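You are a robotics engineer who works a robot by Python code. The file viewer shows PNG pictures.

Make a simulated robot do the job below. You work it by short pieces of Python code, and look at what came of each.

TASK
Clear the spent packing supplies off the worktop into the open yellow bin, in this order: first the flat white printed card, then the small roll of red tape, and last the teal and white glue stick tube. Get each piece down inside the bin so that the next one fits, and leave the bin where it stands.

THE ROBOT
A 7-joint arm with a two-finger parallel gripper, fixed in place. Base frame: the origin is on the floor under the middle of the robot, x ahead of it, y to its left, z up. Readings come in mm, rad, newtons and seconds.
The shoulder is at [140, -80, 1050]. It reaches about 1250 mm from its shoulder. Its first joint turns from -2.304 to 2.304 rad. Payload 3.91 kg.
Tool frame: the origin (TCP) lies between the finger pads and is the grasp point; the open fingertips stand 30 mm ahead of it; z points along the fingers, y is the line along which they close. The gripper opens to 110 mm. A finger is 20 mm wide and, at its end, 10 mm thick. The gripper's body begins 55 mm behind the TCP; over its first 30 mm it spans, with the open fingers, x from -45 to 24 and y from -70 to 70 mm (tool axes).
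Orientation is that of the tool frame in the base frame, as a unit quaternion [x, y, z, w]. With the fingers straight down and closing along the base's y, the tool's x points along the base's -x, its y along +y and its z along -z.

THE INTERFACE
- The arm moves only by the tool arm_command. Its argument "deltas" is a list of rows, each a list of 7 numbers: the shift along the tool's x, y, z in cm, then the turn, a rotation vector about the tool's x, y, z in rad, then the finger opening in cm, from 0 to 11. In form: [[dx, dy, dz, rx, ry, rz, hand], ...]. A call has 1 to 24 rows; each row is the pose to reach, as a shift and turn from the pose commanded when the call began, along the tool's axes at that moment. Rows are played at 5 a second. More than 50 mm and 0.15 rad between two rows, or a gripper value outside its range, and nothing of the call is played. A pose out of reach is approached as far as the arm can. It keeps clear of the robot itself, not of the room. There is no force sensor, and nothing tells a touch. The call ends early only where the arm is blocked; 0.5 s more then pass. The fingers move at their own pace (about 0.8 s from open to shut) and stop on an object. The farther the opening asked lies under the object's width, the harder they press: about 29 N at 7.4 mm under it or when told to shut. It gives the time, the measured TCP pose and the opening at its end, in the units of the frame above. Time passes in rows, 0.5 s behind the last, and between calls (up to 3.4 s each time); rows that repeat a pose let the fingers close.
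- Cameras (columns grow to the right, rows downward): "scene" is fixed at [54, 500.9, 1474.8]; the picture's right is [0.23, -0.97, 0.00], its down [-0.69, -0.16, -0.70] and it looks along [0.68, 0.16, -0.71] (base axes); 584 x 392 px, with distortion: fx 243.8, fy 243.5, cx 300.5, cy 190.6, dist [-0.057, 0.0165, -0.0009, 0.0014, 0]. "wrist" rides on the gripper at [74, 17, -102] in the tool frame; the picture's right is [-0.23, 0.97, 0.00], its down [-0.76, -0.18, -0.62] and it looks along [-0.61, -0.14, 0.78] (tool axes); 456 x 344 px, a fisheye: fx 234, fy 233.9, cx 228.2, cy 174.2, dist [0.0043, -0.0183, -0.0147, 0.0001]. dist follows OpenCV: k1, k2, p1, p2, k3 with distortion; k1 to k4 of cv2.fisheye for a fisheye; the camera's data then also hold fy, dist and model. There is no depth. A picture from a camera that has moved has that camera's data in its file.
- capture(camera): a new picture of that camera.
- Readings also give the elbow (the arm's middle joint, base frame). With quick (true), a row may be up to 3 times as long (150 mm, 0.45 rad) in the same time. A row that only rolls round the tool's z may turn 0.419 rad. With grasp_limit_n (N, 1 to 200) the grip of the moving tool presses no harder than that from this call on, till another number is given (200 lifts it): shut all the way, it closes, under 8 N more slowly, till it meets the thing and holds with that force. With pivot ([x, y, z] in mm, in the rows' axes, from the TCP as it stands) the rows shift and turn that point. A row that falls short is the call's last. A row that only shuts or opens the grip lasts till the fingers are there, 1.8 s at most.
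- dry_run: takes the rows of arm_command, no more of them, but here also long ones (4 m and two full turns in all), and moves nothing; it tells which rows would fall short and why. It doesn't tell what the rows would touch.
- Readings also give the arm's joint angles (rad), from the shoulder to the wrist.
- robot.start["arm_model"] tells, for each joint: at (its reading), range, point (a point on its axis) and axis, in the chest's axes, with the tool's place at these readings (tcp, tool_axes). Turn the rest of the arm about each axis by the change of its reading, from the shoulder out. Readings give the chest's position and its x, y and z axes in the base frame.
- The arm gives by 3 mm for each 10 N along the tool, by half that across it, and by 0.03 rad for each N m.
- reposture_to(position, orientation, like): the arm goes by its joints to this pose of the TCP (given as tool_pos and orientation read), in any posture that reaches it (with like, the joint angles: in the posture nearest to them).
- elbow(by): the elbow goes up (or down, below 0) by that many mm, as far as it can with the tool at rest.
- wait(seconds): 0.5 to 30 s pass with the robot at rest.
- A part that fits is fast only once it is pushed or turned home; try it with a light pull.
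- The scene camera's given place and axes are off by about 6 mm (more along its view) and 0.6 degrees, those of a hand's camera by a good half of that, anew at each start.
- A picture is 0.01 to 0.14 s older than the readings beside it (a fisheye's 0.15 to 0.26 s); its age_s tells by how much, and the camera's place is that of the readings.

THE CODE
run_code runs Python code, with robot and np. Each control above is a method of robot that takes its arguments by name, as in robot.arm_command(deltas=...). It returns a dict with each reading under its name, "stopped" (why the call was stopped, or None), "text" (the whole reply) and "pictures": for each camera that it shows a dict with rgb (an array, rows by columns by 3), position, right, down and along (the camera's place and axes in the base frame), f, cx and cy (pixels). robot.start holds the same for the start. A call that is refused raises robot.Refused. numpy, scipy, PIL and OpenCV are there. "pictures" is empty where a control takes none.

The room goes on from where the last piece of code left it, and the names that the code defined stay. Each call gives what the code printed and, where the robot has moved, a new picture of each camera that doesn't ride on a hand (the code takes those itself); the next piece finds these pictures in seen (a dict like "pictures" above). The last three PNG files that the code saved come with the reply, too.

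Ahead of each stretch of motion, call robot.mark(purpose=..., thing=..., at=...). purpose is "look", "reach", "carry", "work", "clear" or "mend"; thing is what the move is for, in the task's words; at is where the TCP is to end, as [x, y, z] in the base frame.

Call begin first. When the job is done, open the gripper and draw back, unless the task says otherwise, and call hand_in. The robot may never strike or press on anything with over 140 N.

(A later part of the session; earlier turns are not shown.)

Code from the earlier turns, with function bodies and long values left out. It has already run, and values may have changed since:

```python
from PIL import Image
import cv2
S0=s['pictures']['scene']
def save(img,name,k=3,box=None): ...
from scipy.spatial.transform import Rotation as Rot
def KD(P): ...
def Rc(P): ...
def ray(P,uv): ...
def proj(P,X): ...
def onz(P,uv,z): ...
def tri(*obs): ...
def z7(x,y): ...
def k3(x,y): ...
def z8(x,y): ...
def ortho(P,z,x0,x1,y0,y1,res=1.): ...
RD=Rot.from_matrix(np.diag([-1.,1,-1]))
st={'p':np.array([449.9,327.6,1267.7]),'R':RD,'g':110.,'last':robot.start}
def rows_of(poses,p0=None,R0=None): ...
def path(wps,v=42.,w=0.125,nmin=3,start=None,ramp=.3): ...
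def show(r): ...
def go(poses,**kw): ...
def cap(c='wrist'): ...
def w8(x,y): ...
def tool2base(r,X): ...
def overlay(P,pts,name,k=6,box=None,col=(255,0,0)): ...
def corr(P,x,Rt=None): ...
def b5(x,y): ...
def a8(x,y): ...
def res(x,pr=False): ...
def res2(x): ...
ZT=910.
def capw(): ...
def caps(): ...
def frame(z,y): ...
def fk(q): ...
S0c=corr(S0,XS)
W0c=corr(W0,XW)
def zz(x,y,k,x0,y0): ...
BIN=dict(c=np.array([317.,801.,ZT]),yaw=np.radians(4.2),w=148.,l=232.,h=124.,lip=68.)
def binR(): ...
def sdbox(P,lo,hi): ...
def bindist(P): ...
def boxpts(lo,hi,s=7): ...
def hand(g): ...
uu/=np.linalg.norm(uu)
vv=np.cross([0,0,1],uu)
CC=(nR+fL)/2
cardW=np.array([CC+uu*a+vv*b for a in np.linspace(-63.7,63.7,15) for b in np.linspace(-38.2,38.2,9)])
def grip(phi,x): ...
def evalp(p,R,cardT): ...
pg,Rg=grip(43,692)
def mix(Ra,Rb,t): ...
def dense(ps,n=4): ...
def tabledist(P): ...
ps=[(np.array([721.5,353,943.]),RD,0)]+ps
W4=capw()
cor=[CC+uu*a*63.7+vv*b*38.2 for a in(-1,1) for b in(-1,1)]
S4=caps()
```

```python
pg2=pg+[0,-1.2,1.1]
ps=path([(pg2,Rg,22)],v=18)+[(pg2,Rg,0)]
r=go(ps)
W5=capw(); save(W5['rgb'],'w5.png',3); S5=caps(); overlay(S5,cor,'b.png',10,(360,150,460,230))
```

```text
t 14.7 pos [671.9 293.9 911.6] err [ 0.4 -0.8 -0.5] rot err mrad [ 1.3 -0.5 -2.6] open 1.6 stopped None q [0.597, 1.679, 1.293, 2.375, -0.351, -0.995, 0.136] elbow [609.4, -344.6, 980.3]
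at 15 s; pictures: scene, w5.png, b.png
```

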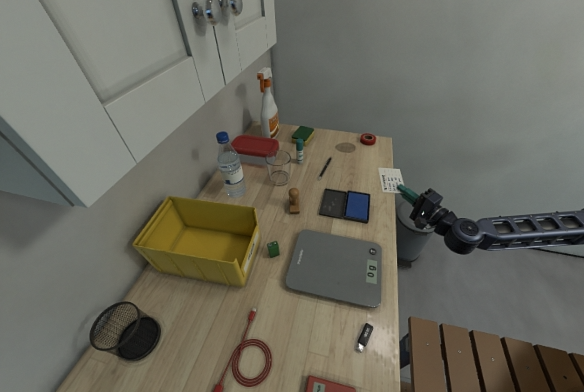

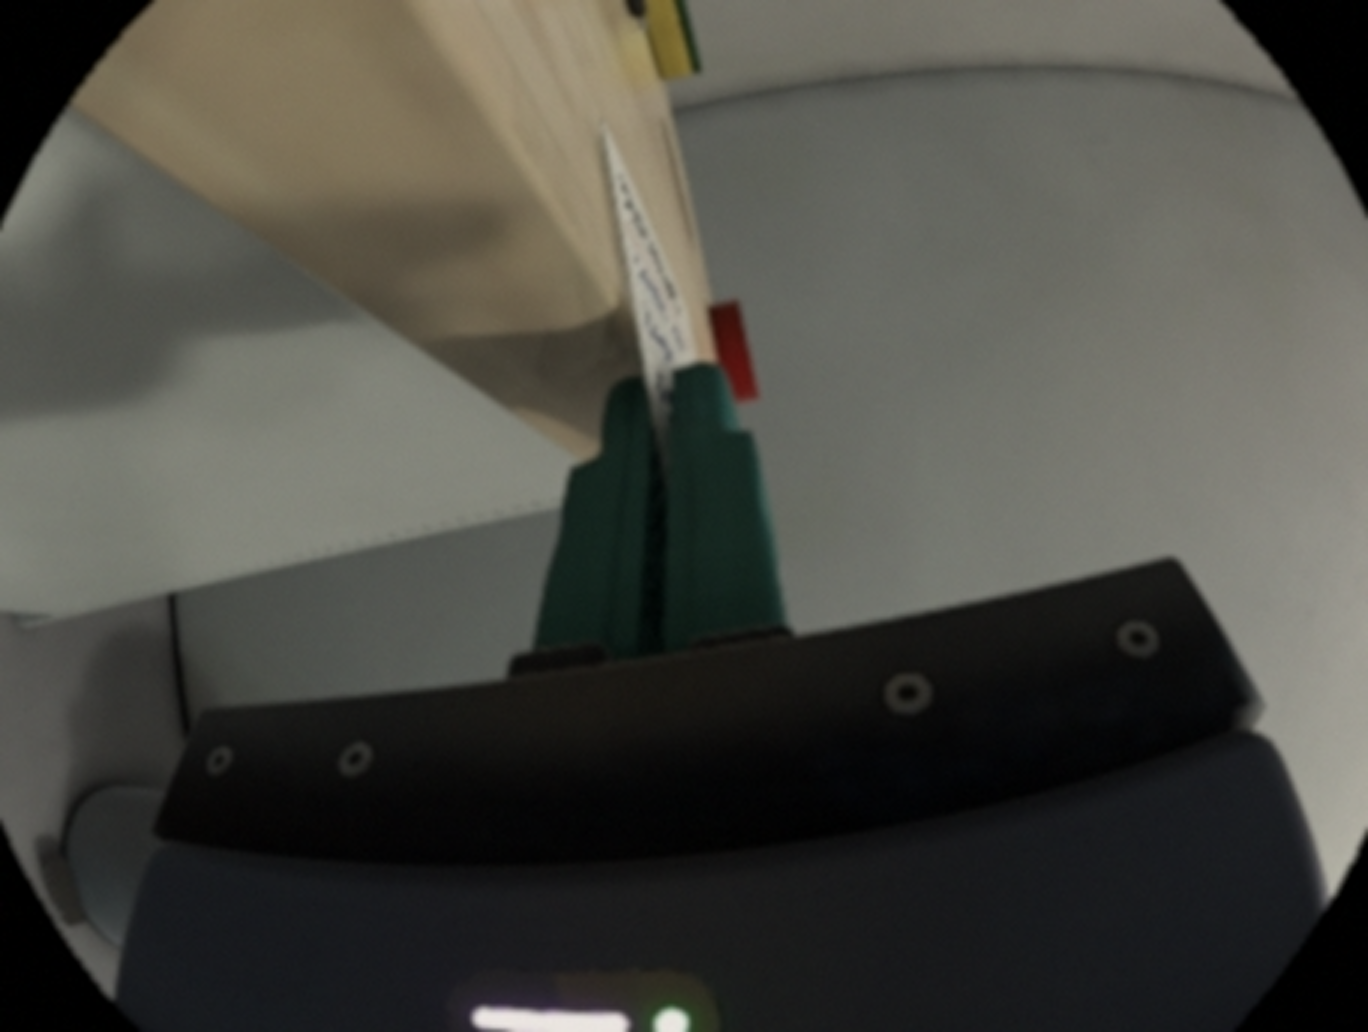

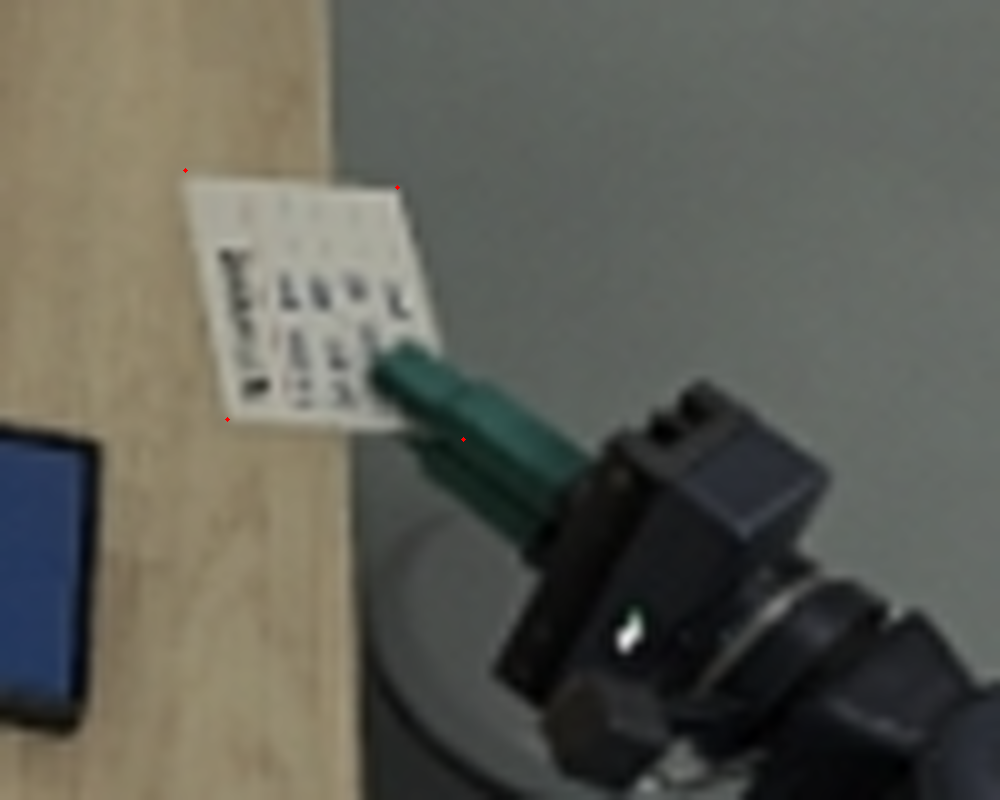

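```python
rl=st['last']; Rm=Rot.from_quat(rl['orientation']); cT=Rm.inv().apply(cardW-np.array(rl['tool_pos']))
uT=Rm.inv().apply(uu); nT=np.array([0,1.,0]); uT[1]=0; uT/=np.linalg.norm(uT); eT=Rm.inv().apply(CC+uu*63.7-np.array(rl['tool_pos'])); eT[1]=0
def pose_card(tau,psi,u,v,h,roll=0):
    a=BIN['yaw']-np.radians(psi); f=np.array([-np.sin(a),np.cos(a),0]); t=np.radians(tau)
    U=f*np.cos(t)-np.array([0,0,np.sin(t)]); N=f*np.sin(t)+np.array([0,0,np.cos(t)])
    R=Rot.from_rotvec(N*np.radians(roll))*Rot.from_matrix(np.c_[U,N,np.cross(U,N)]@np.c_[uT,nT,np.cross(uT,nT)].T)
    e=BIN['c']+binR().apply([u,v,3+h]); p=e-R.apply(eT)
    p[2]+=e[2]-(p+R.apply(cT))[:,2].min()
    w=np.cross(f,[0,0,1]); foot=np.array([e+w*s*38.2-f*l for s in(-1,1) for l in(0,127.5)])
    q=binR().inv().apply(foot-BIN['c'])
    return p,R,min(70-np.abs(q[:,0]).max(),q[:,1].min()+112)
H=hand(24)
for tau in (55,62,70):
  for psi in (0,10,20):
    best=None
    for u in range(-10,35,6):
      for v in (40,60,80):
        p,R,fm=pose_card(tau,psi,u,v,7); e=evalp(p,R,cT); sc=min(e['hand'],e['card'],fm+6)
        if best is None or sc>best[0]: best=(round(sc),u,v,p.round(),round(e['hand']),round(e['card']),round(fm),e['wr'].round(),e['zdir'].round(2).tolist())
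    print(tau,psi,best)
```

```text
55 0 (-1, 20, 80, array([ 371.,  816., 1019.]), -1, 12, 12, array([ 509.,  736., 1148.]), [-0.67, 0.39, -0.63])
55 10 (-2, 32, 80, array([ 371.,  811., 1019.]), -2, 0, 0, array([ 493.,  708., 1148.]), [-0.59, 0.5, -0.63])
55 20 (-2, 32, 80, array([ 358.,  807., 1019.]), -2, 2, 2, array([ 460.,  684., 1148.]), [-0.5, 0.6, -0.63])
62 0 (0, -10, 40, array([ 344.,  787., 1026.]), 0, 22, 22, array([ 480.,  722., 1165.]), [-0.67, 0.31, -0.68])
62 10 (-1, 20, 40, array([ 364.,  783., 1026.]), -1, 12, 12, array([ 487.,  696., 1165.]), [-0.6, 0.42, -0.68])
62 20 (-2, 32, 80, array([ 362.,  819., 1026.]), -2, 2, 2, array([ 468.,  712., 1165.]), [-0.52, 0.52, -0.68])
70 0 (7, -4, 40, array([ 348.,  802., 1033.]), 7, 28, 24, array([ 483.,  758., 1181.]), [-0.66, 0.21, -0.72])
70 10 (4, 14, 80, array([ 356.,  837., 1033.]), 4, 14, 18, array([ 481.,  770., 1181.]), [-0.61, 0.33, -0.72])
70 20 (1, 32, 40, array([ 369.,  794., 1033.]), 1, 2, 2, array([ 481.,  706., 1181.]), [-0.55, 0.43, -0.72])
at 15 s; pictures: none, as the robot has not moved
```

```python
from scipy.optimize import differential_evolution
c4=Rm.inv().apply(np.array([cor[0],cor[2],cor[3],cor[1]])-np.array(rl['tool_pos'])); c4[:,1]=0
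def settle(p,R):
    c=p+R.apply(c4); i=c[:,2].argmin(); n=R.apply([0,1,0]); n=n*np.sign(n[2])
    t=np.cross(n,[0,0,1]); t/=np.linalg.norm(t); up=np.cross(t,n); up*=np.sign(up[2])
    m=c.mean(0)-c[i]; side=np.sign(m@t); marg=np.degrees(np.arctan2(abs(m@t),m@up))
    es=[c[(i+1)%4]-c[i],c[(i-1)%4]-c[i]]; j=int(np.argmax([side*(e@t)/np.linalg.norm(e) for e in es]))
    a=side*t*np.linalg.norm(es[j]); fh=np.array([up[0],up[1],0]); b=fh/np.linalg.norm(fh)*np.linalg.norm(es[1-j])
    foot=c[i]+np.array([0*a,a,a+b,b]); q=binR().inv().apply(foot-BIN['c'])
    return min(70-np.abs(q[:,0]).max(),q[:,1].min()+112,112-q[:,1].max()),marg,np.linalg.norm(a),foot
Hs=hand(24)[::2]
def mk(v):
    z=np.array([np.sin(v[3])*np.sin(v[4]),np.sin(v[3])*np.cos(v[4]),-np.cos(v[3])]); R=frame(z,[0,0,1])*Rot.from_rotvec([0,0,v[5]])
    p=np.array([v[0],v[1],0.]); p[2]=ZT+3+v[2]-R.apply(c4)[:,2].min(); return p,R
def cost(v):
    p,R=mk(v); H_=p+R.apply(Hs); hd=bindist(H_).min(); c=p+R.apply(c4); q=binR().inv().apply(c-BIN['c'])
    cd=min(70-np.abs(q[:,0]).max(),100-q[:,1].max(),q[:,1].min()+112); fm,marg,_,_=settle(p,R); tilt=np.degrees(np.arccos(abs(R.apply([0,1,0])[2])))
    return (c[:,2].mean()-ZT-3)+.5*v[2]+5*max(0,15-hd)+5*max(0,14-cd)+3*max(0,14-fm)+max(0,15-marg)+2*max(0,tilt-72)+2*max(0,55-tilt)
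sols=[]
for rb in((-1.8,-.7),(-.7,.3),(.3,1.8)):
    o=differential_evolution(cost,[(270,360),(720,860),(6,40),(.3,1.1),(-.6,.6),rb],seed=1,maxiter=45,popsize=12,tol=1e-3,polish=False)
    p,R=mk(o.x); sols.append((p,R))
    with np.printoptions(precision=2): print(round(o.fun),o.x,p,{k:np.round(v,2).tolist() for k,v in evalp(p,R,cT).items()},settle(p,R)[:3],np.degrees((R*Rg.inv()).magnitude()))
```

```text
55 [297.49 769.37   6.08   0.76  -0.15  -1.11] [ 297.49  769.37 1008.22] {'hand': 8.46, 'card': 14.21, 'low': 5.93, 'com': 51.93, 'tilt': 71.97, 'wr': [318.81, 629.39, 1156.45], 'zdir': [-0.1, 0.68, -0.72], 'ydir': [-0.93, 0.19, 0.31]} (np.float64(15.57096738722835), np.float64(49.39315533699715), np.float64(127.39997084079877)) 104.21973723442645
69 [325.42 774.32   6.05   0.53  -0.58  -0.7 ] [ 325.42  774.32 1033.72] {'hand': 10.44, 'card': 20.03, 'low': 5.87, 'com': 65.58, 'tilt': 67.29, 'wr': [381.93, 687.88, 1210.81], 'zdir': [-0.28, 0.42, -0.86], 'ydir': [-0.9, 0.2, 0.39]} (np.float64(14.174809691576279), np.float64(29.433766696883843), np.float64(127.39997084079879)) 115.12929215910924
81 [327.98 814.17   6.81   0.66  -0.6    0.76] [ 327.98  814.17 1038.54] {'hand': 15.05, 'card': 14.12, 'low': 6.6, 'com': 69.3, 'tilt': 63.55, 'wr': [399.32, 709.76, 1199.89], 'zdir': [-0.35, 0.51, -0.79], 'ydir': [0.25, 0.86, 0.45]} (np.float64(11.187666050668561), np.float64(19.575129354771327), np.float64(76.39994107208976)) 82.2402159013961
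at 15 s; pictures: none, as the robot has not moved
```

```python
pP,RP=sols[0]; pP=pP+[0,0,6]
preP=np.array([303,672,1128.])
wps=[(st['p']+[-2,0,45],Rg,0),((610,335,1050),mix(Rg,RP,.25),0),((450,500,1130),mix(Rg,RP,.7),0),(preP,RP,0)]
ps=path(wps,v=44,w=.135)
def cabd(P): return np.where(P[:,1]>560,(1250+(807-P[:,1])*.733-P[:,2])/1.24,999)
WR=np.array([[0,0,z] for z in(-130,-160,-205)])
for p,R,g in ps:
    h=p+R.apply(hand(g)); c=p+R.apply(cT); w_=p+R.apply(WR)
    print(p,'table',tabledist(h).min().round(),'cardlow',(c[:,2].min()-ZT).round(),'bin',bindist(np.vstack([h,c])).min().round(),'cab',(cabd(w_).min()-60).round())
print(len(ps),robot.dry_run(deltas=rows_of(ps[:24]))['text'])
```

```text
[671.2 294.7 928.7] table 9.0 cardlow 18.0 bin 412.0 cab 939.0
[669.  294.8 961.7] table 41.0 cardlow 51.0 bin 411.0 cab 939.0
[655.4 302.7 998.4] table 60.0 cardlow 83.0 bin 395.0 cab 939.0
[ 639.4  313.5 1020.5] table 69.0 cardlow 98.0 bin 375.0 cab 939.0
[ 622.4  325.7 1038.5] table 80.0 cardlow 109.0 bin 356.0 cab 939.0
[ 602.3  341.2 1056.7] table 91.0 cardlow 120.0 bin 335.0 cab 939.0
[ 579.8  361.4 1074.8] table 106.0 cardlow 132.0 bin 308.0 cab 939.0
[ 555.8  385.1 1091.5] table 123.0 cardlow 142.0 bin 274.0 cab 939.0
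[ 530.6  411.6 1106.4] table 143.0 cardlow 151.0 bin 234.0 cab 939.0
[ 504.   440.5 1118.7] table 162.0 cardlow 157.0 bin 190.0 cab 939.0
[ 475.8  471.5 1127.2] table 177.0 cardlow 161.0 bin 144.0 cab 939.0
[ 447.   503.3 1130. ] table 188.0 cardlow 160.0 bin 98.0 cab 939.0
[ 418.3  535.4 1130. ] table 192.0 cardlow 157.0 bin 54.0 cab 939.0
[ 390.   567.8 1129.9] table 191.0 cardlow 152.0 bin 26.0 cab 939.0
[ 362.1  600.6 1129.6] table 190.0 cardlow 144.0 bin 34.0 cab 939.0
[ 334.5  633.6 1129. ] table 188.0 cardlow 137.0 bin 55.0 cab 939.0
[ 313.5  659.2 1128.4] table 187.0 cardlow 131.0 bin 33.0 cab 105.0
[ 303.  672. 1128.] table 187.0 cardlow 129.0 bin 25.0 cab 89.0
18 every row is in reach
at 15 s; pictures: scene
```

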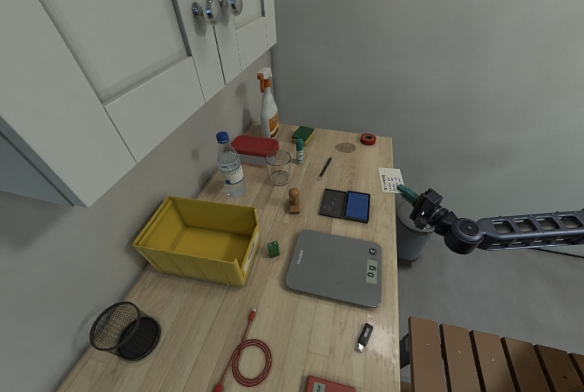

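```python
wps[2]=((440,495,1138),mix(Rg,RP,.7),0)
ps=path(wps,v=44,w=.135)
robot.mark(purpose='carry',thing='flat white printed card',at=pP.round().tolist())
r=go(ps)
W6=capw(); save(W6['rgb'],'w6.png',3); S6=caps(); save(S6['rgb'],'s6.png',3)
```

```text
t 18.9 pos [ 304.1  672.3 1128.7] err [1.1 0.3 0.7] rot err mrad [-1.  -2.4 -2.8] open 1.6 stopped None q [-0.644, 0.431, 0.792, 1.899, -0.007, 0.218, 0.026] elbow [325.0, 97.9, 1529.2]
at 19 s; pictures: scene, w6.png, s6.png
```

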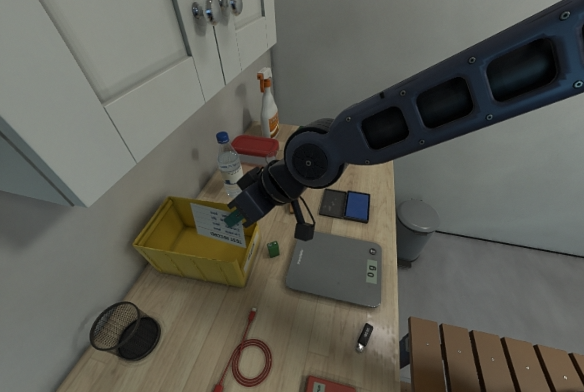

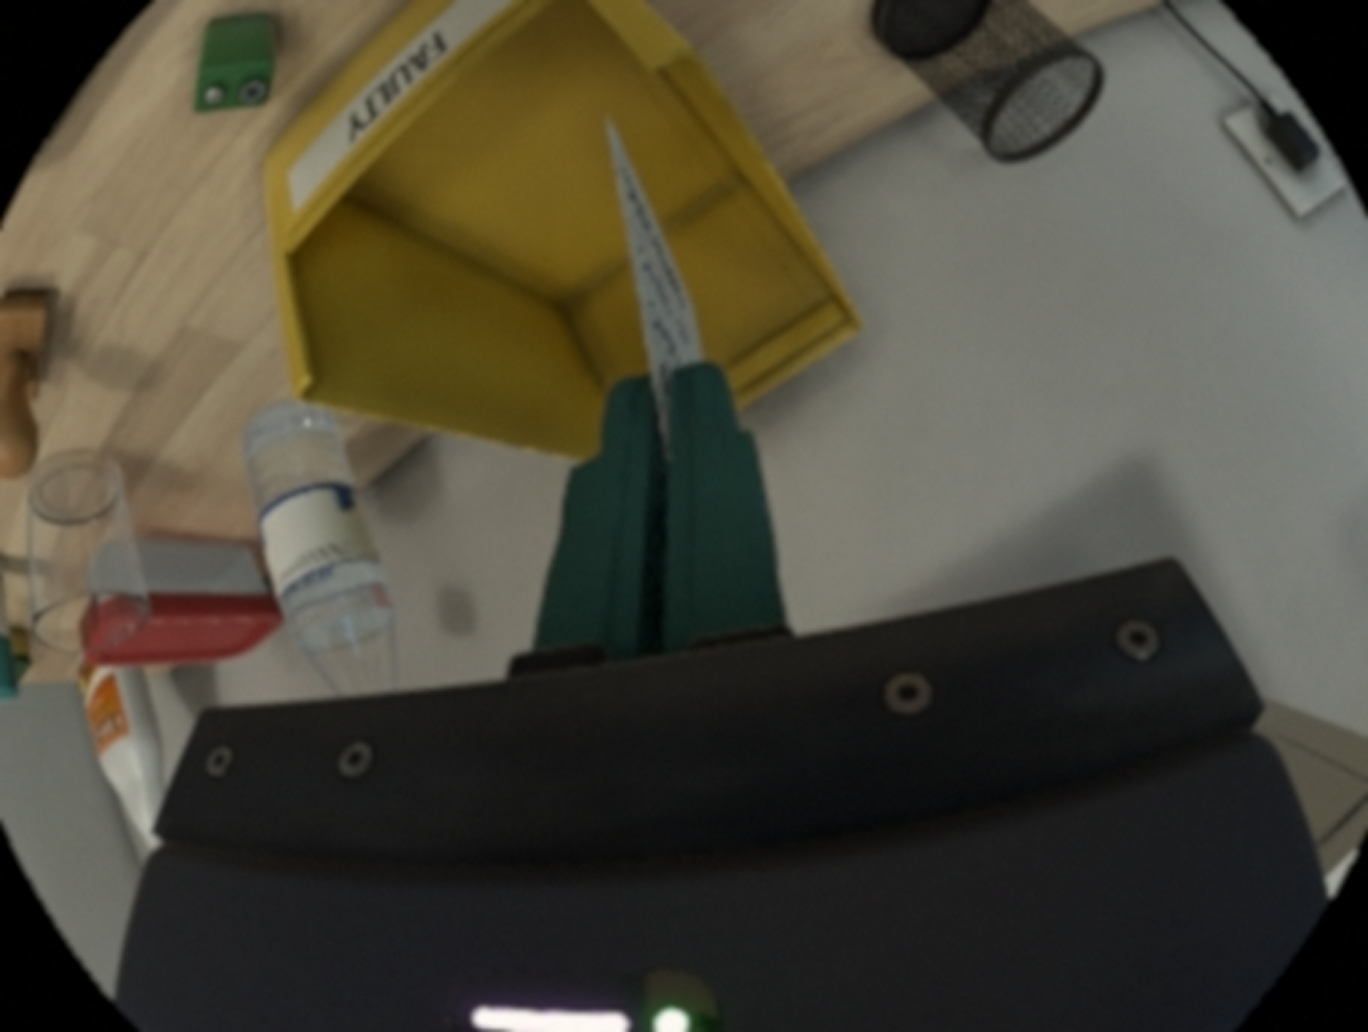

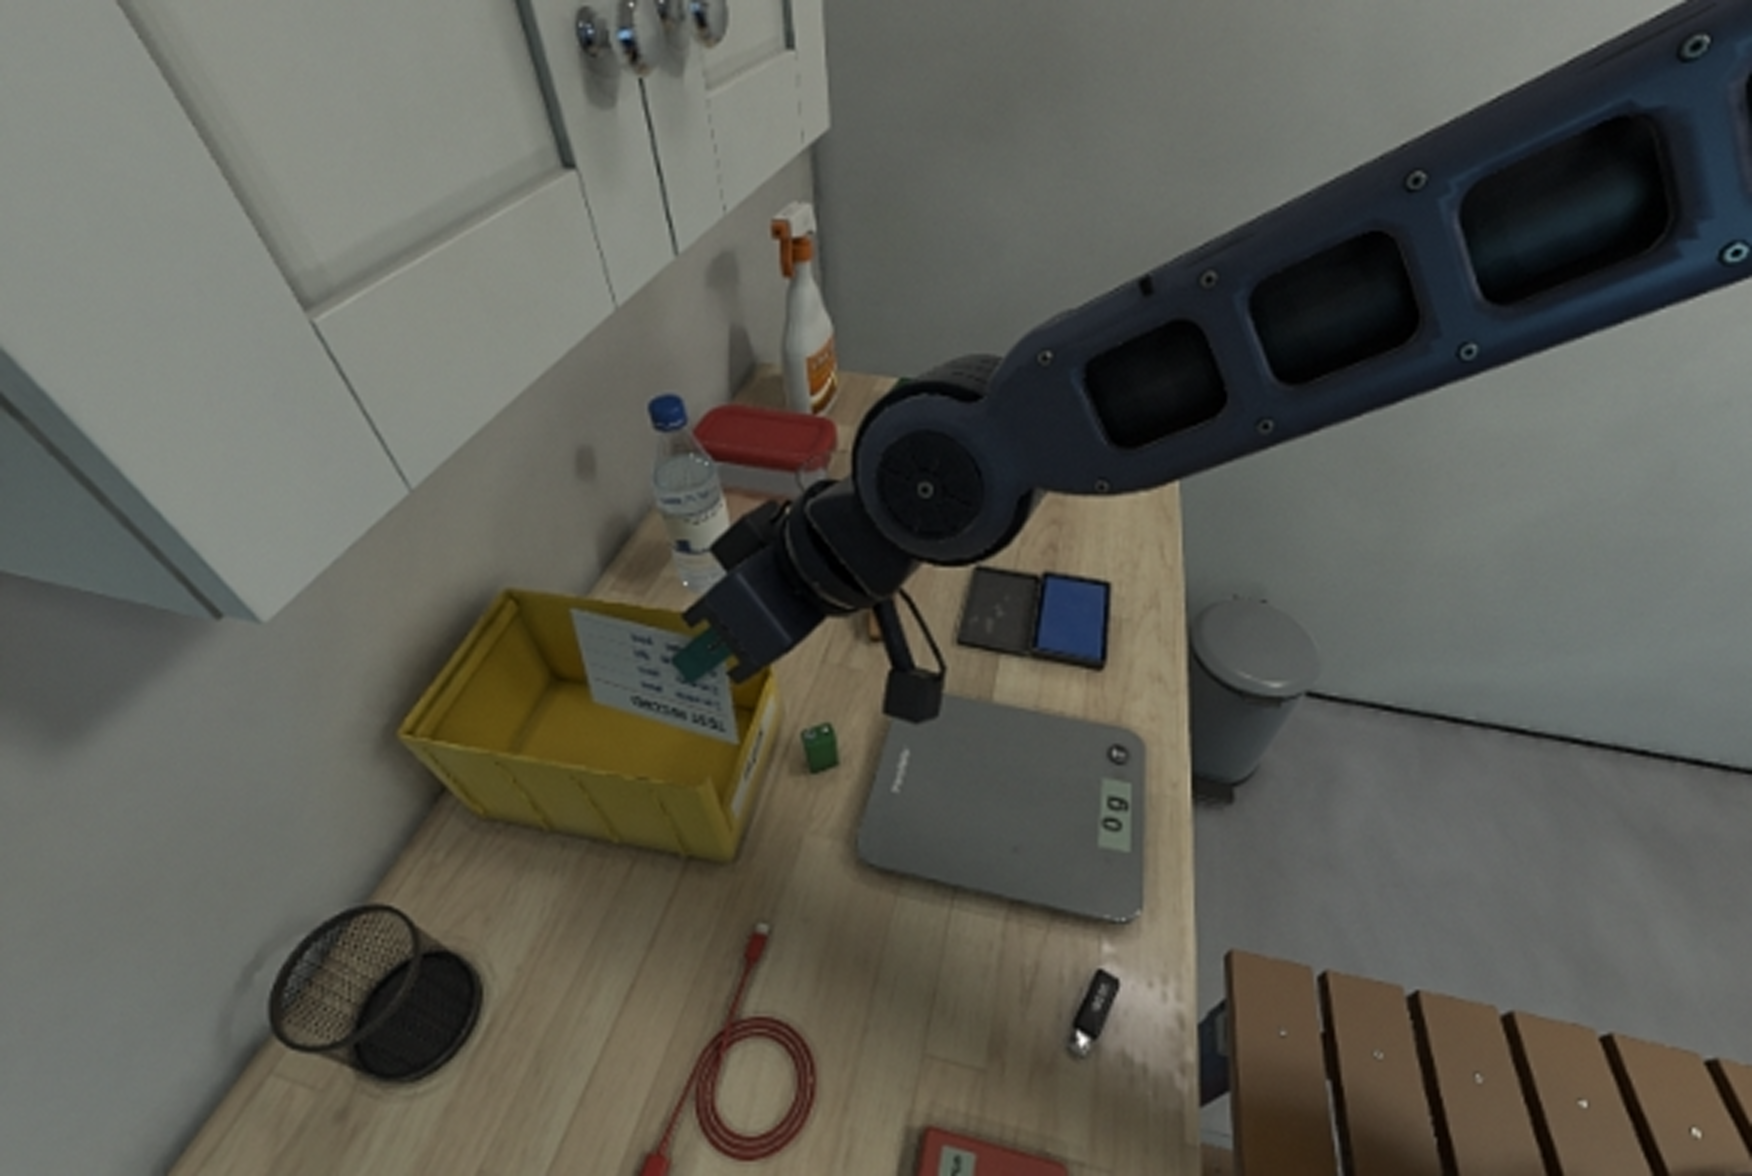

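```python
W6=capw()
P={'farfront top':(zz(566,178,14,215,195),k3(297,400)),'far post':(zz(553,220,14,215,195),k3(310,383)),'lip far':(zz(585,425,14,215,195),k3(289,255)),'nearback top':(z8(103,515),k3(863,327)),'nearfront top':(zz(262,945,14,215,195),k3(693,52)),'near post':(zz(292,885,14,215,195),k3(655,70)),'floor farback':(z8(522,368),k3(565,303))}
for k,(a,b) in P.items():
    X,e=tri((S0c,a),(W6,b)); print(k,X,e,binR().inv().apply(X-BIN['c']))
print('battery',tri((S0c,zz(842,675,14,215,195)),(W6,k3(213,95))))
print('glue top',tri((S0c,z7(699,280)),(W0c,k3(1183,508))))
rl=st['last']
pts=list(tool2base(rl,c4))+list(tool2base(rl,[[x,y,z] for x in(-45,24) for y in(-70,70) for z in(-55,-85)]))+list(tool2base(rl,[[x,y,z] for x in(50,100) for y in(-8,42) for z in(-130,-85)]))
overlay(S6,pts,'a.png',8,(170,150,340,260))
w,l,h=BIN['w']/2,BIN['l']/2,BIN['h']
rim=BIN['c']+binR().apply([[a*w,b,h] for a in(-1,1) for b in np.linspace(-l,l,12)]+[[a,l,h] for a in np.linspace(-w,w,8)]+[[a,-l,70] for a in np.linspace(-w,w,8)])
overlay(W6,np.vstack([rim,tool2base(rl,c4)]),'b.png',5,(60,0,320,180))
```

```text
farfront top [ 403.1  693.8 1030. ] [1.1, 1.1] [  79.  -113.3  120. ]
far post [ 394.5  692.8 1029.5] [1.4, 1.4] [  70.3 -113.6  119.5]
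lip far [394.8 695.9 969.2] [1.1, 1.1] [  70.9 -110.6   59.2]
nearback top [ 236.6  912.8 1031.8] [1.3, 1.3] [-71.  117.4 121.8]
nearfront top [ 252.6  682.6 1032.1] [1.2, 1.2] [ -71.9 -113.5  122.1]
near post [ 263.   682.7 1030.6] [1.4, 1.4] [ -61.6 -114.1  120.6]
floor farback [379.3 919.8 908.6] [1.3, 1.3] [ 71.8 113.8  -1.4]
battery (array([374. , 642. , 933.4]), [0.9, 0.9])
glue top (array([ 733.7,  663.8, 1010.1]), [2.3, 2.3])
at 19 s; pictures: a.png, b.png
```

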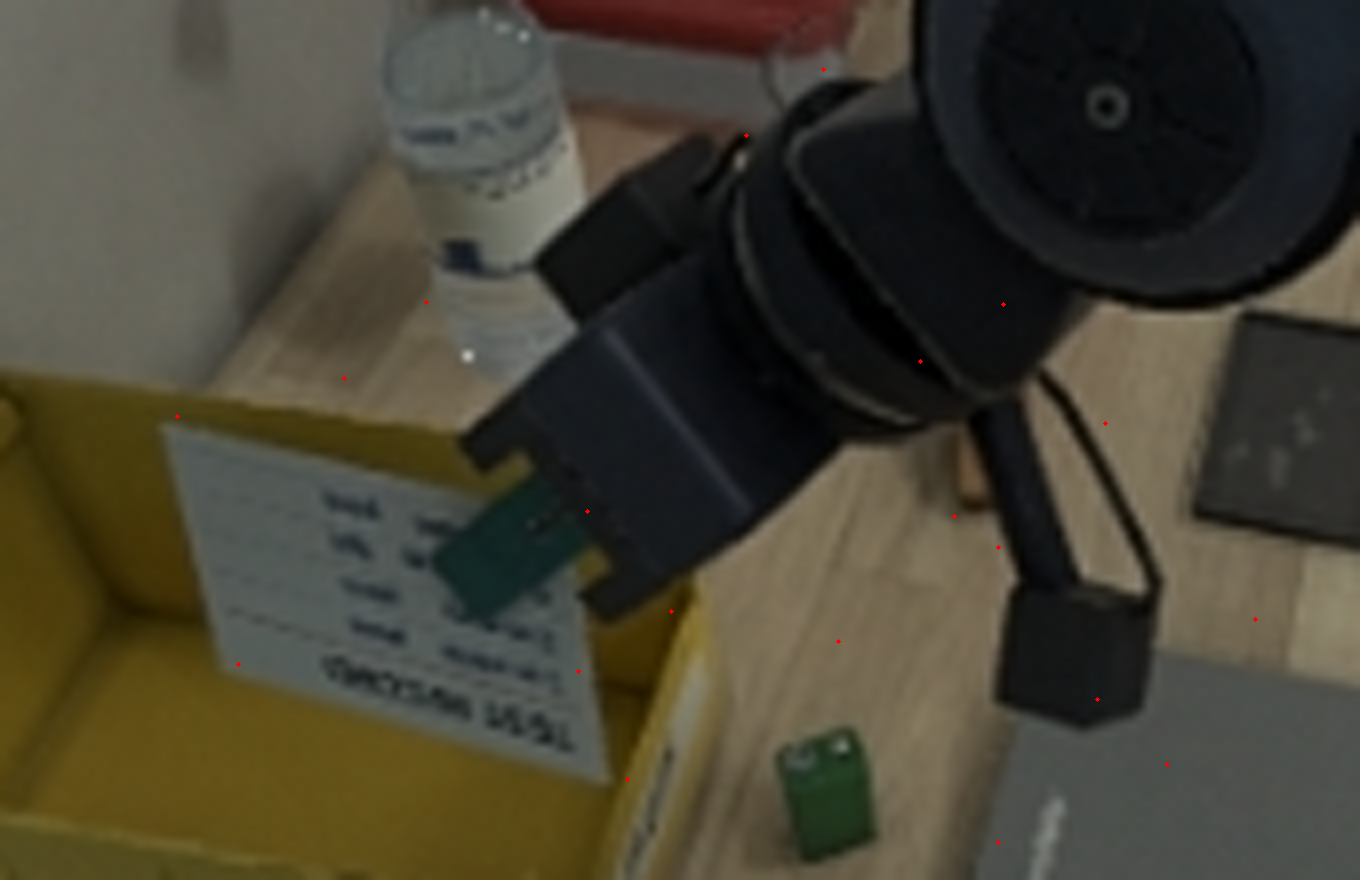

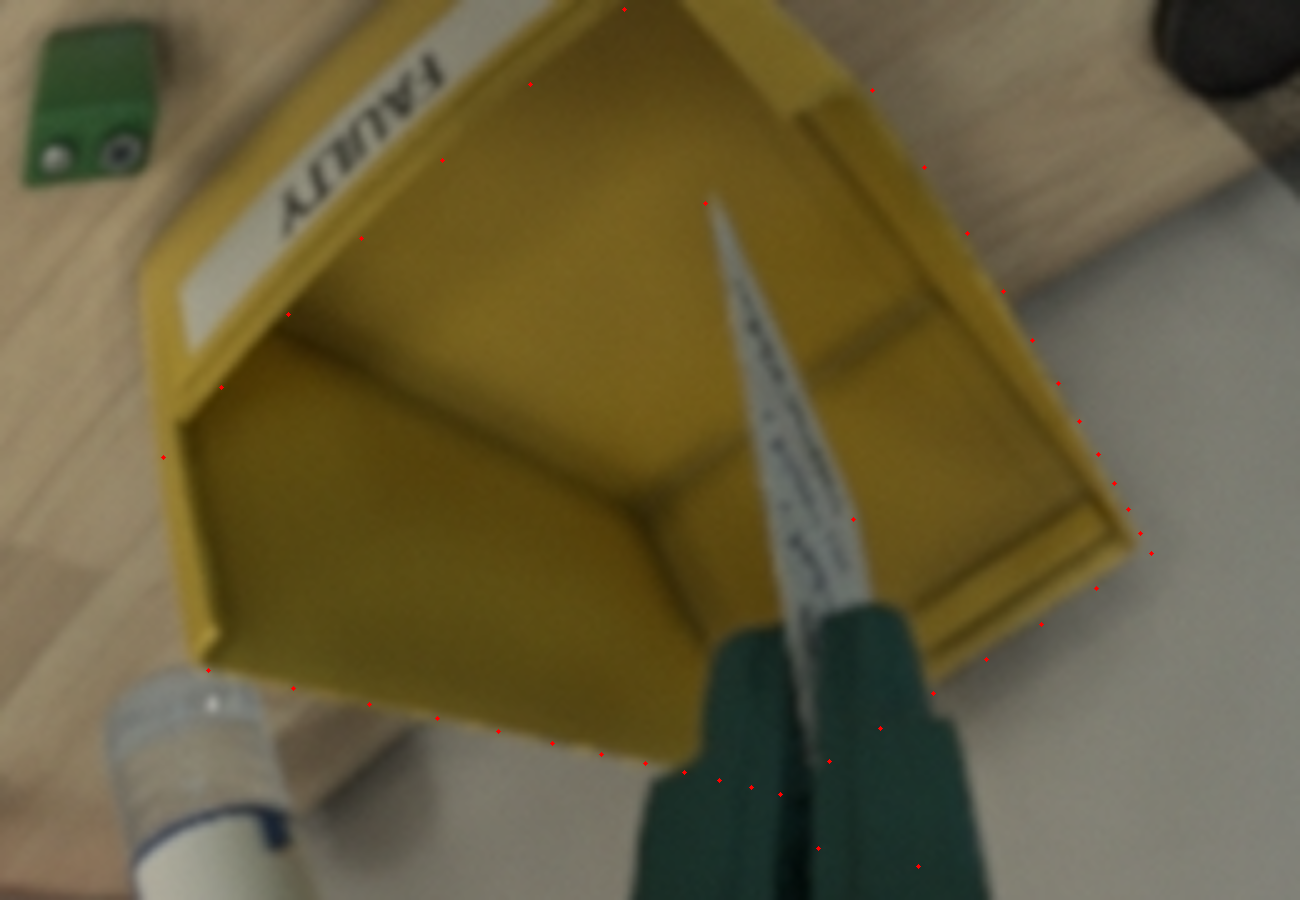

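```python
BIN.update(c=np.array([318.5,802.5,ZT]),w=150.,h=123.,lip=64.)
def hand(g):
    h=g/2
    return np.vstack([boxpts((-10,0+h,5),(10,h+11,30)),boxpts((-10,-h-11,5),(10,-h,30)),boxpts((-11,h,-55),(11,h+18,5)),boxpts((-11,-h-18,-55),(11,-h,5)),
      boxpts((-45,-70,-85),(24,70,-55)),boxpts((-45,-72,-125),(32,72,-85),10),boxpts((55,-5,-145),(105,40,-88),10)])
pP=sols[0][0]+[2,5,4]
H=hand(30); print(pP,evalp(pP,RP,cT),settle(pP,RP))
ps=path([((301,735,1085),RP,0),(pP,RP,0)],v=26)
cl=[]
for p,R,g in dense(ps,2):
    h=p+R.apply(hand(30)); c=p+R.apply(cT); cl.append((bindist(h).min(),bindist(c).min(),cabd(p+R.apply(WR)).min()-60))
cl=np.array(cl); print(cl.min(0))
if cl[:,0].min()>11 and cl[:,1].min()>9:
    r=go(ps); W7=capw(); save(W7['rgb'],'w7.png',3); S7=caps(); save(S7['rgb'],'s7.png',7,(120,150,340,300))
```

```text
[ 299.5  774.4 1012.2] {'hand': np.float64(13.693978093892586), 'card': np.float64(10.68276617802799), 'low': np.float64(9.932880833845843), 'com': np.float64(55.93174837539857), 'tilt': np.float64(71.97441041098152), 'wr': array([ 320.8,  634.4, 1160.5]), 'zdir': array([-0.1,  0.7, -0.7]), 'ydir': array([-0.9,  0.2,  0.3])} (np.float64(15.328643838562833), np.float64(49.39315533699715), np.float64(127.39997084079877), array([[291.7, 884. , 923.1],
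       [266.9, 759.1, 923.1],
       [341.8, 744.2, 923.1],
       [366.7, 869.1, 923.1]]))
[13.7 10.7 75.7]
t 21.3 pos [ 299.8  773.6 1010.9] err [ 0.3 -0.8 -1.3] rot err mrad [ 0.2 -2.  -1. ] open 1.6 stopped None q [-0.927, 0.668, 0.546, 1.728, -0.093, 0.115, 0.082] elbow [341.0, 224.2, 1449.9]
at 21 s; pictures: scene, w7.png, s7.png
```

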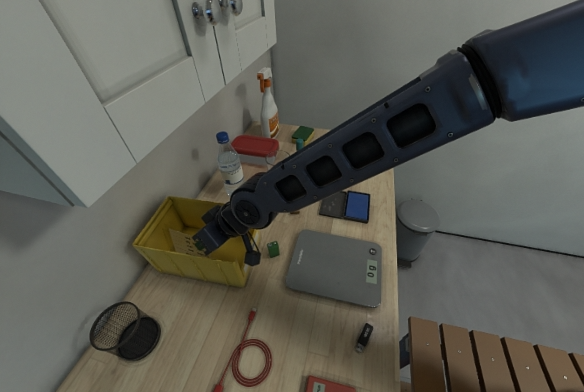

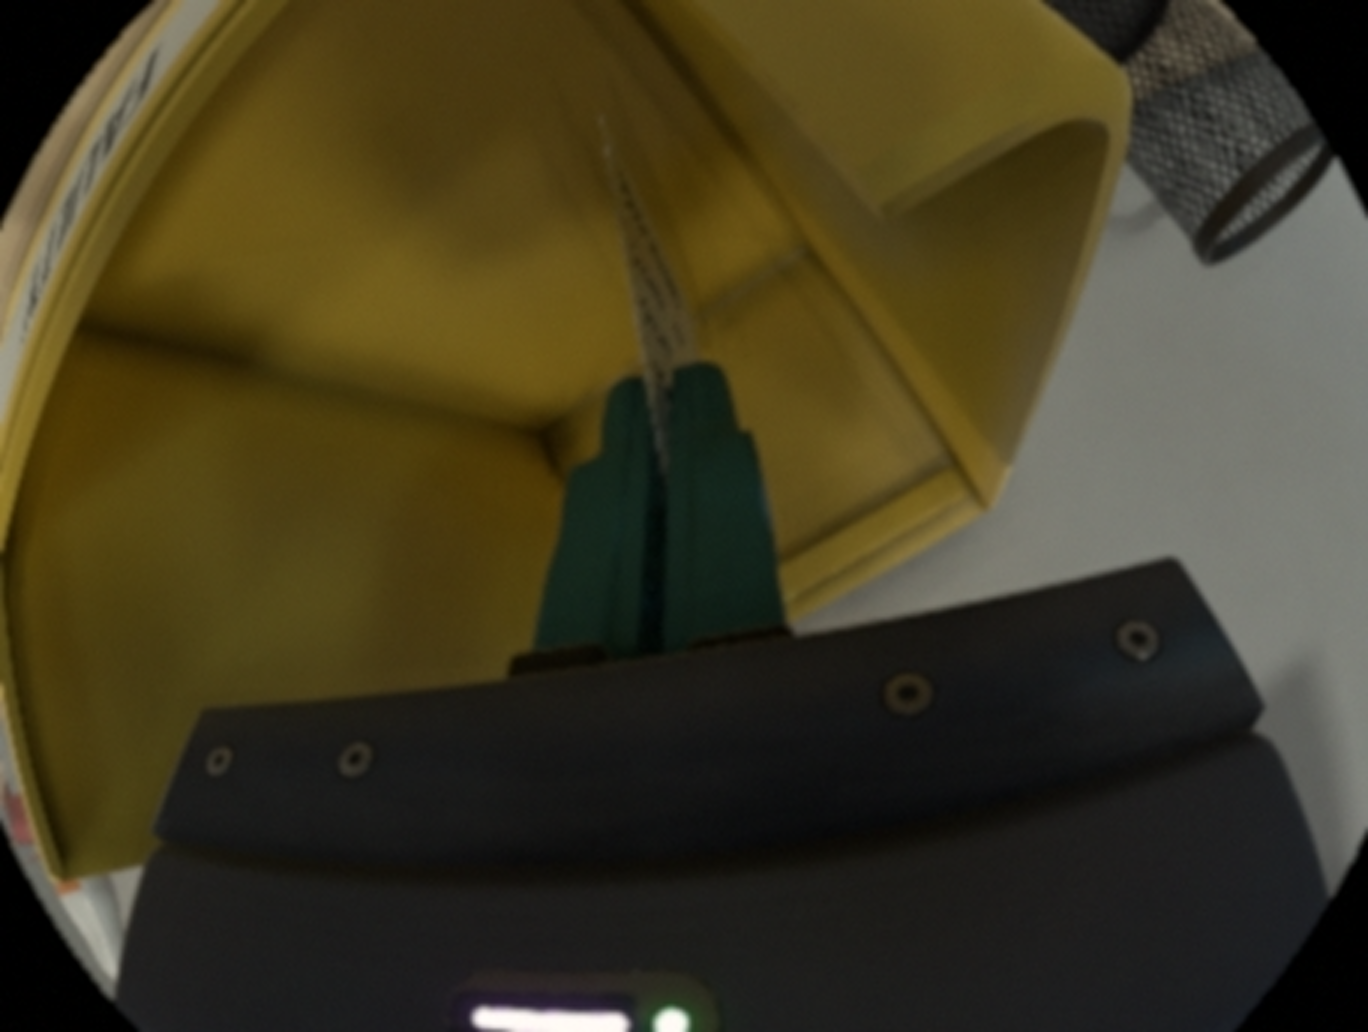

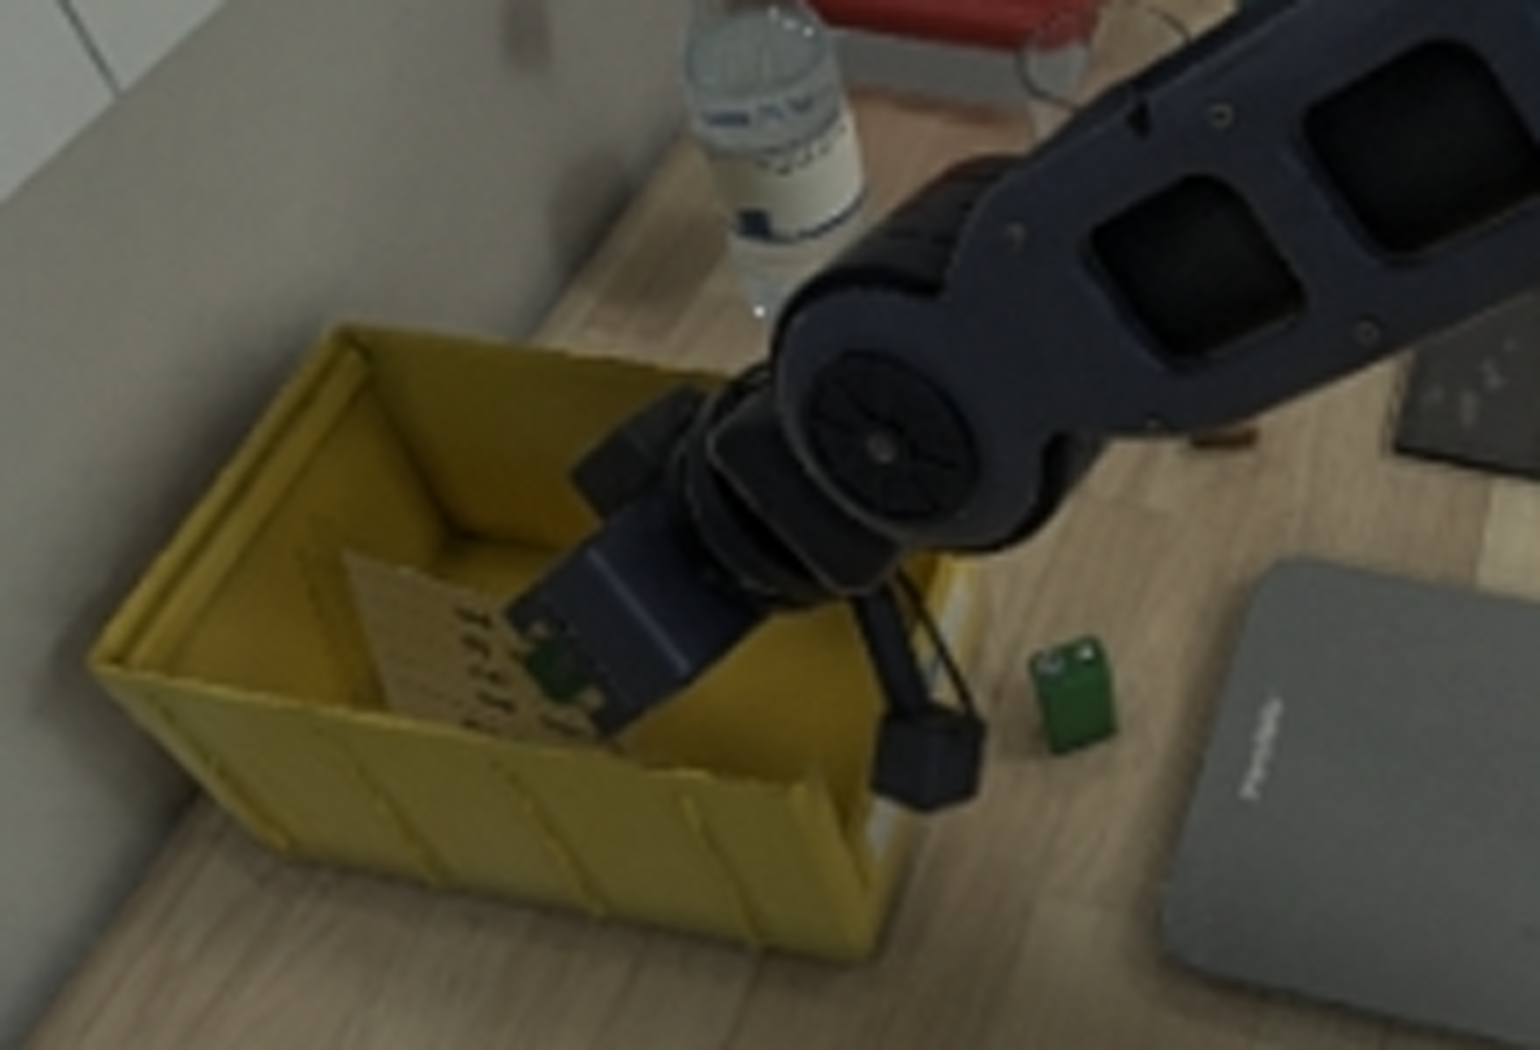

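```python
robot.mark(purpose='clear',thing='flat white printed card',at=[303,700,1110])
ps=[(pP,RP,30)]+path([((301,738,1082),RP,30),((304,700,1112),RP,34)],v=30,start=(pP,RP,30))
r=go(ps); W8=capw(); save(W8['rgb'],'w8.png',3); S8=caps(); save(S8['rgb'],'s8.png',7,(120,150,340,300))
```

```text
t 23.9 pos [ 304.4  699.7 1110.3] err [ 0.4 -0.3 -1.7] rot err mrad [ 2.  -0.2 -2.1] open 33.8 stopped None q [-0.73, 0.478, 0.719, 1.85, -0.031, 0.206, 0.047] elbow [329.1, 126.9, 1518.3]
at 24 s; pictures: scene, w8.png, s8.png
```

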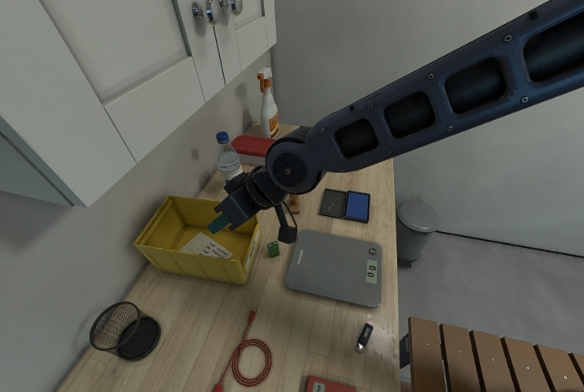

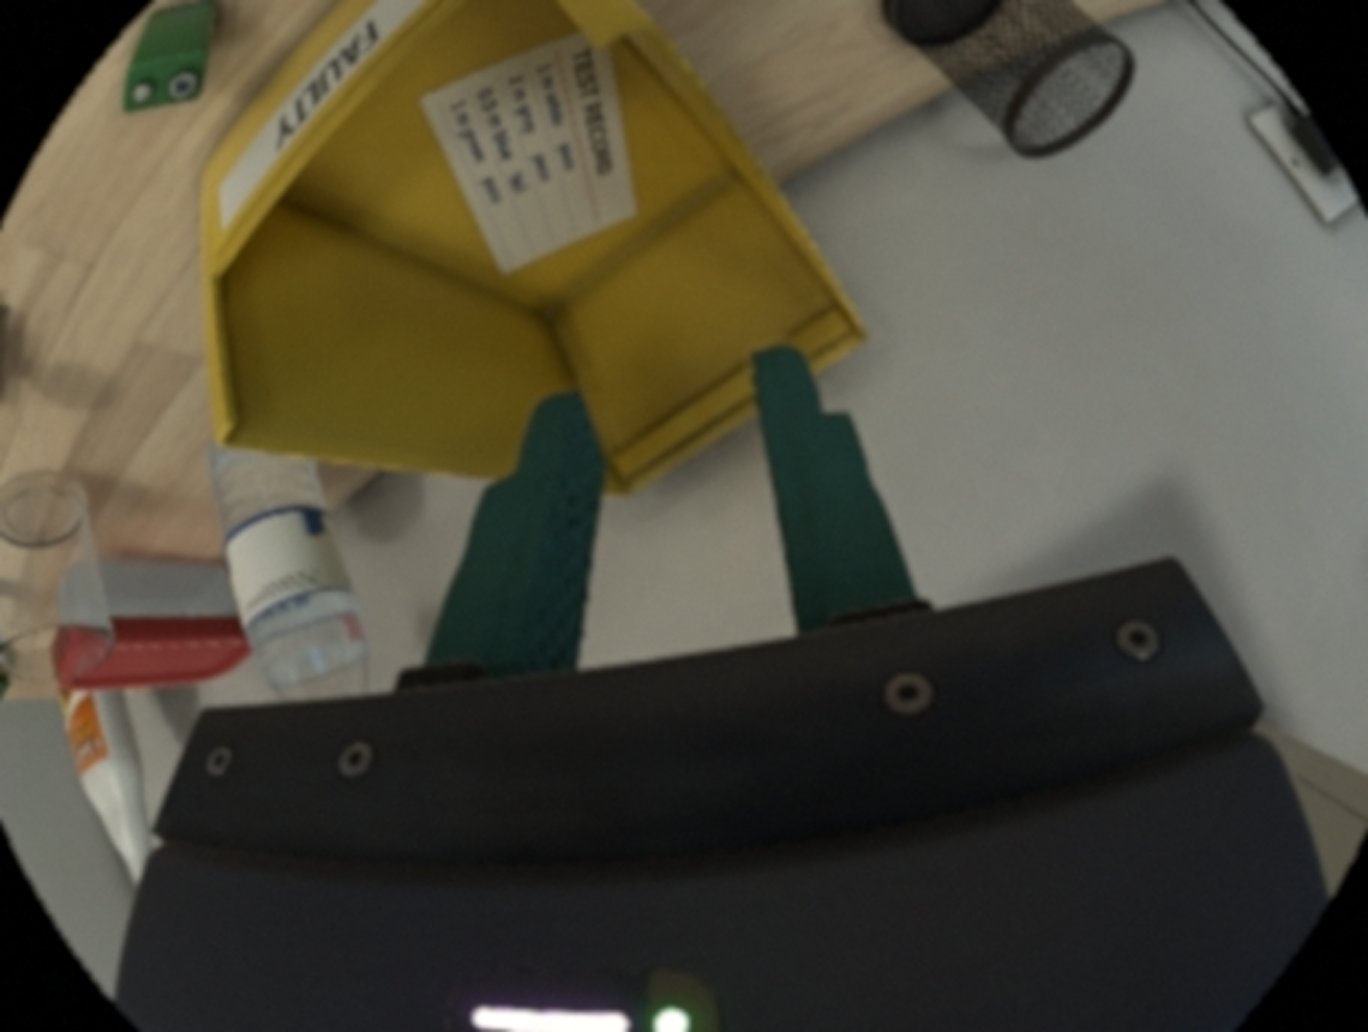

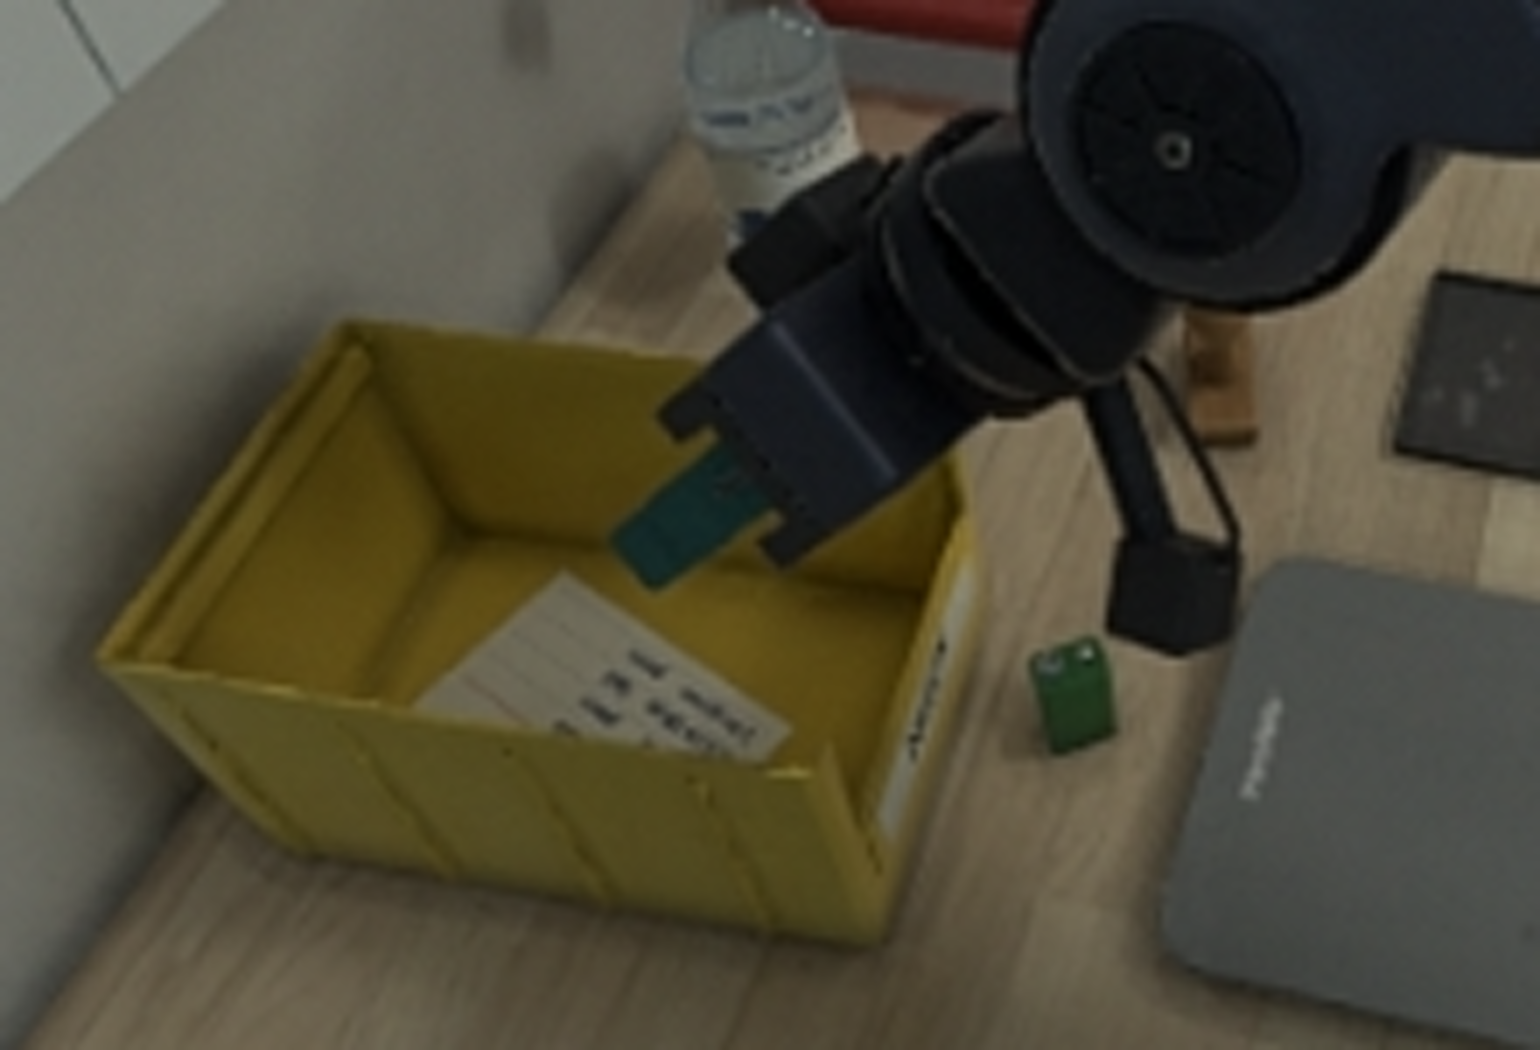

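```python
def crop(P,box,k): return cv2.resize(np.ascontiguousarray(P['rgb'][box[1]:box[3],box[0]:box[2]]),None,fx=k,fy=k,interpolation=cv2.INTER_CUBIC)
S8=caps(); W8=capw()
bx=(125,190,275,295)
ims=[crop(P,bx,5) for P in (S0,S6,S7,S8)]
for im in ims:
    for u,v in (z8(103,515),z8(388,132),z8(995,852),z8(325,738),z8(915,665),z8(1082,218)): cv2.circle(im,(int((u-bx[0]+.5)*5),int((v-bx[1]+.5)*5)),2,(255,0,0),-1)
Image.fromarray(np.vstack([np.hstack(ims[:2]),np.hstack(ims[2:])])).save('a.png')
def s7(x,y): return zz(x,y,7,120,150)
P={'nearback top':(s7(98,657),k3(868,338)),'farback top':(s7(343,316),k3(626,494)),'floor farback':(s7(460,527),k3(548,315)),'near post':(s7(828,745),k3(598,48)),'card fR':(s7(565,571),k3(507,274)),'card nR':(s7(793,729),k3(420,99))}
for k,(a,b) in P.items():
    X,e=tri((S8,a),(W8,b)); print(k,X,e,binR().inv().apply(X-BIN['c']))
print(onz(W8,k3(222,445),1030),onz(W6,k3(297,400),1030),onz(W8,k3(868,338),1031),onz(W6,k3(863,327),1031))
```

```text
nearback top [ 239.8  913.1 1030.9] [0.3, 0.3] [-70.4 116.  120.9]
farback top [ 390.2  928.3 1028.1] [0.9, 0.9] [ 80.8 120.2 118.1]
floor farback [383.1 920.2 909.3] [0.1, 0.1] [ 73.1 112.6  -0.7]
near post [ 270.8  682.  1026.5] [0.4, 0.4] [ -56.4 -116.7  116.5]
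card fR [375.9 867.6 907.4] [0.8, 0.8] [62.1 60.7 -2.6]
card nR [337.3 751.9 895. ] [0.1, 0.1] [ 15.1 -51.9 -15. ]
[ 412.9  693.4 1030. ] [ 404.4  694.  1030. ] [ 239.6  912.2 1031. ] [ 235.5  912.6 1031. ]
at 24 s; pictures: a.png
```

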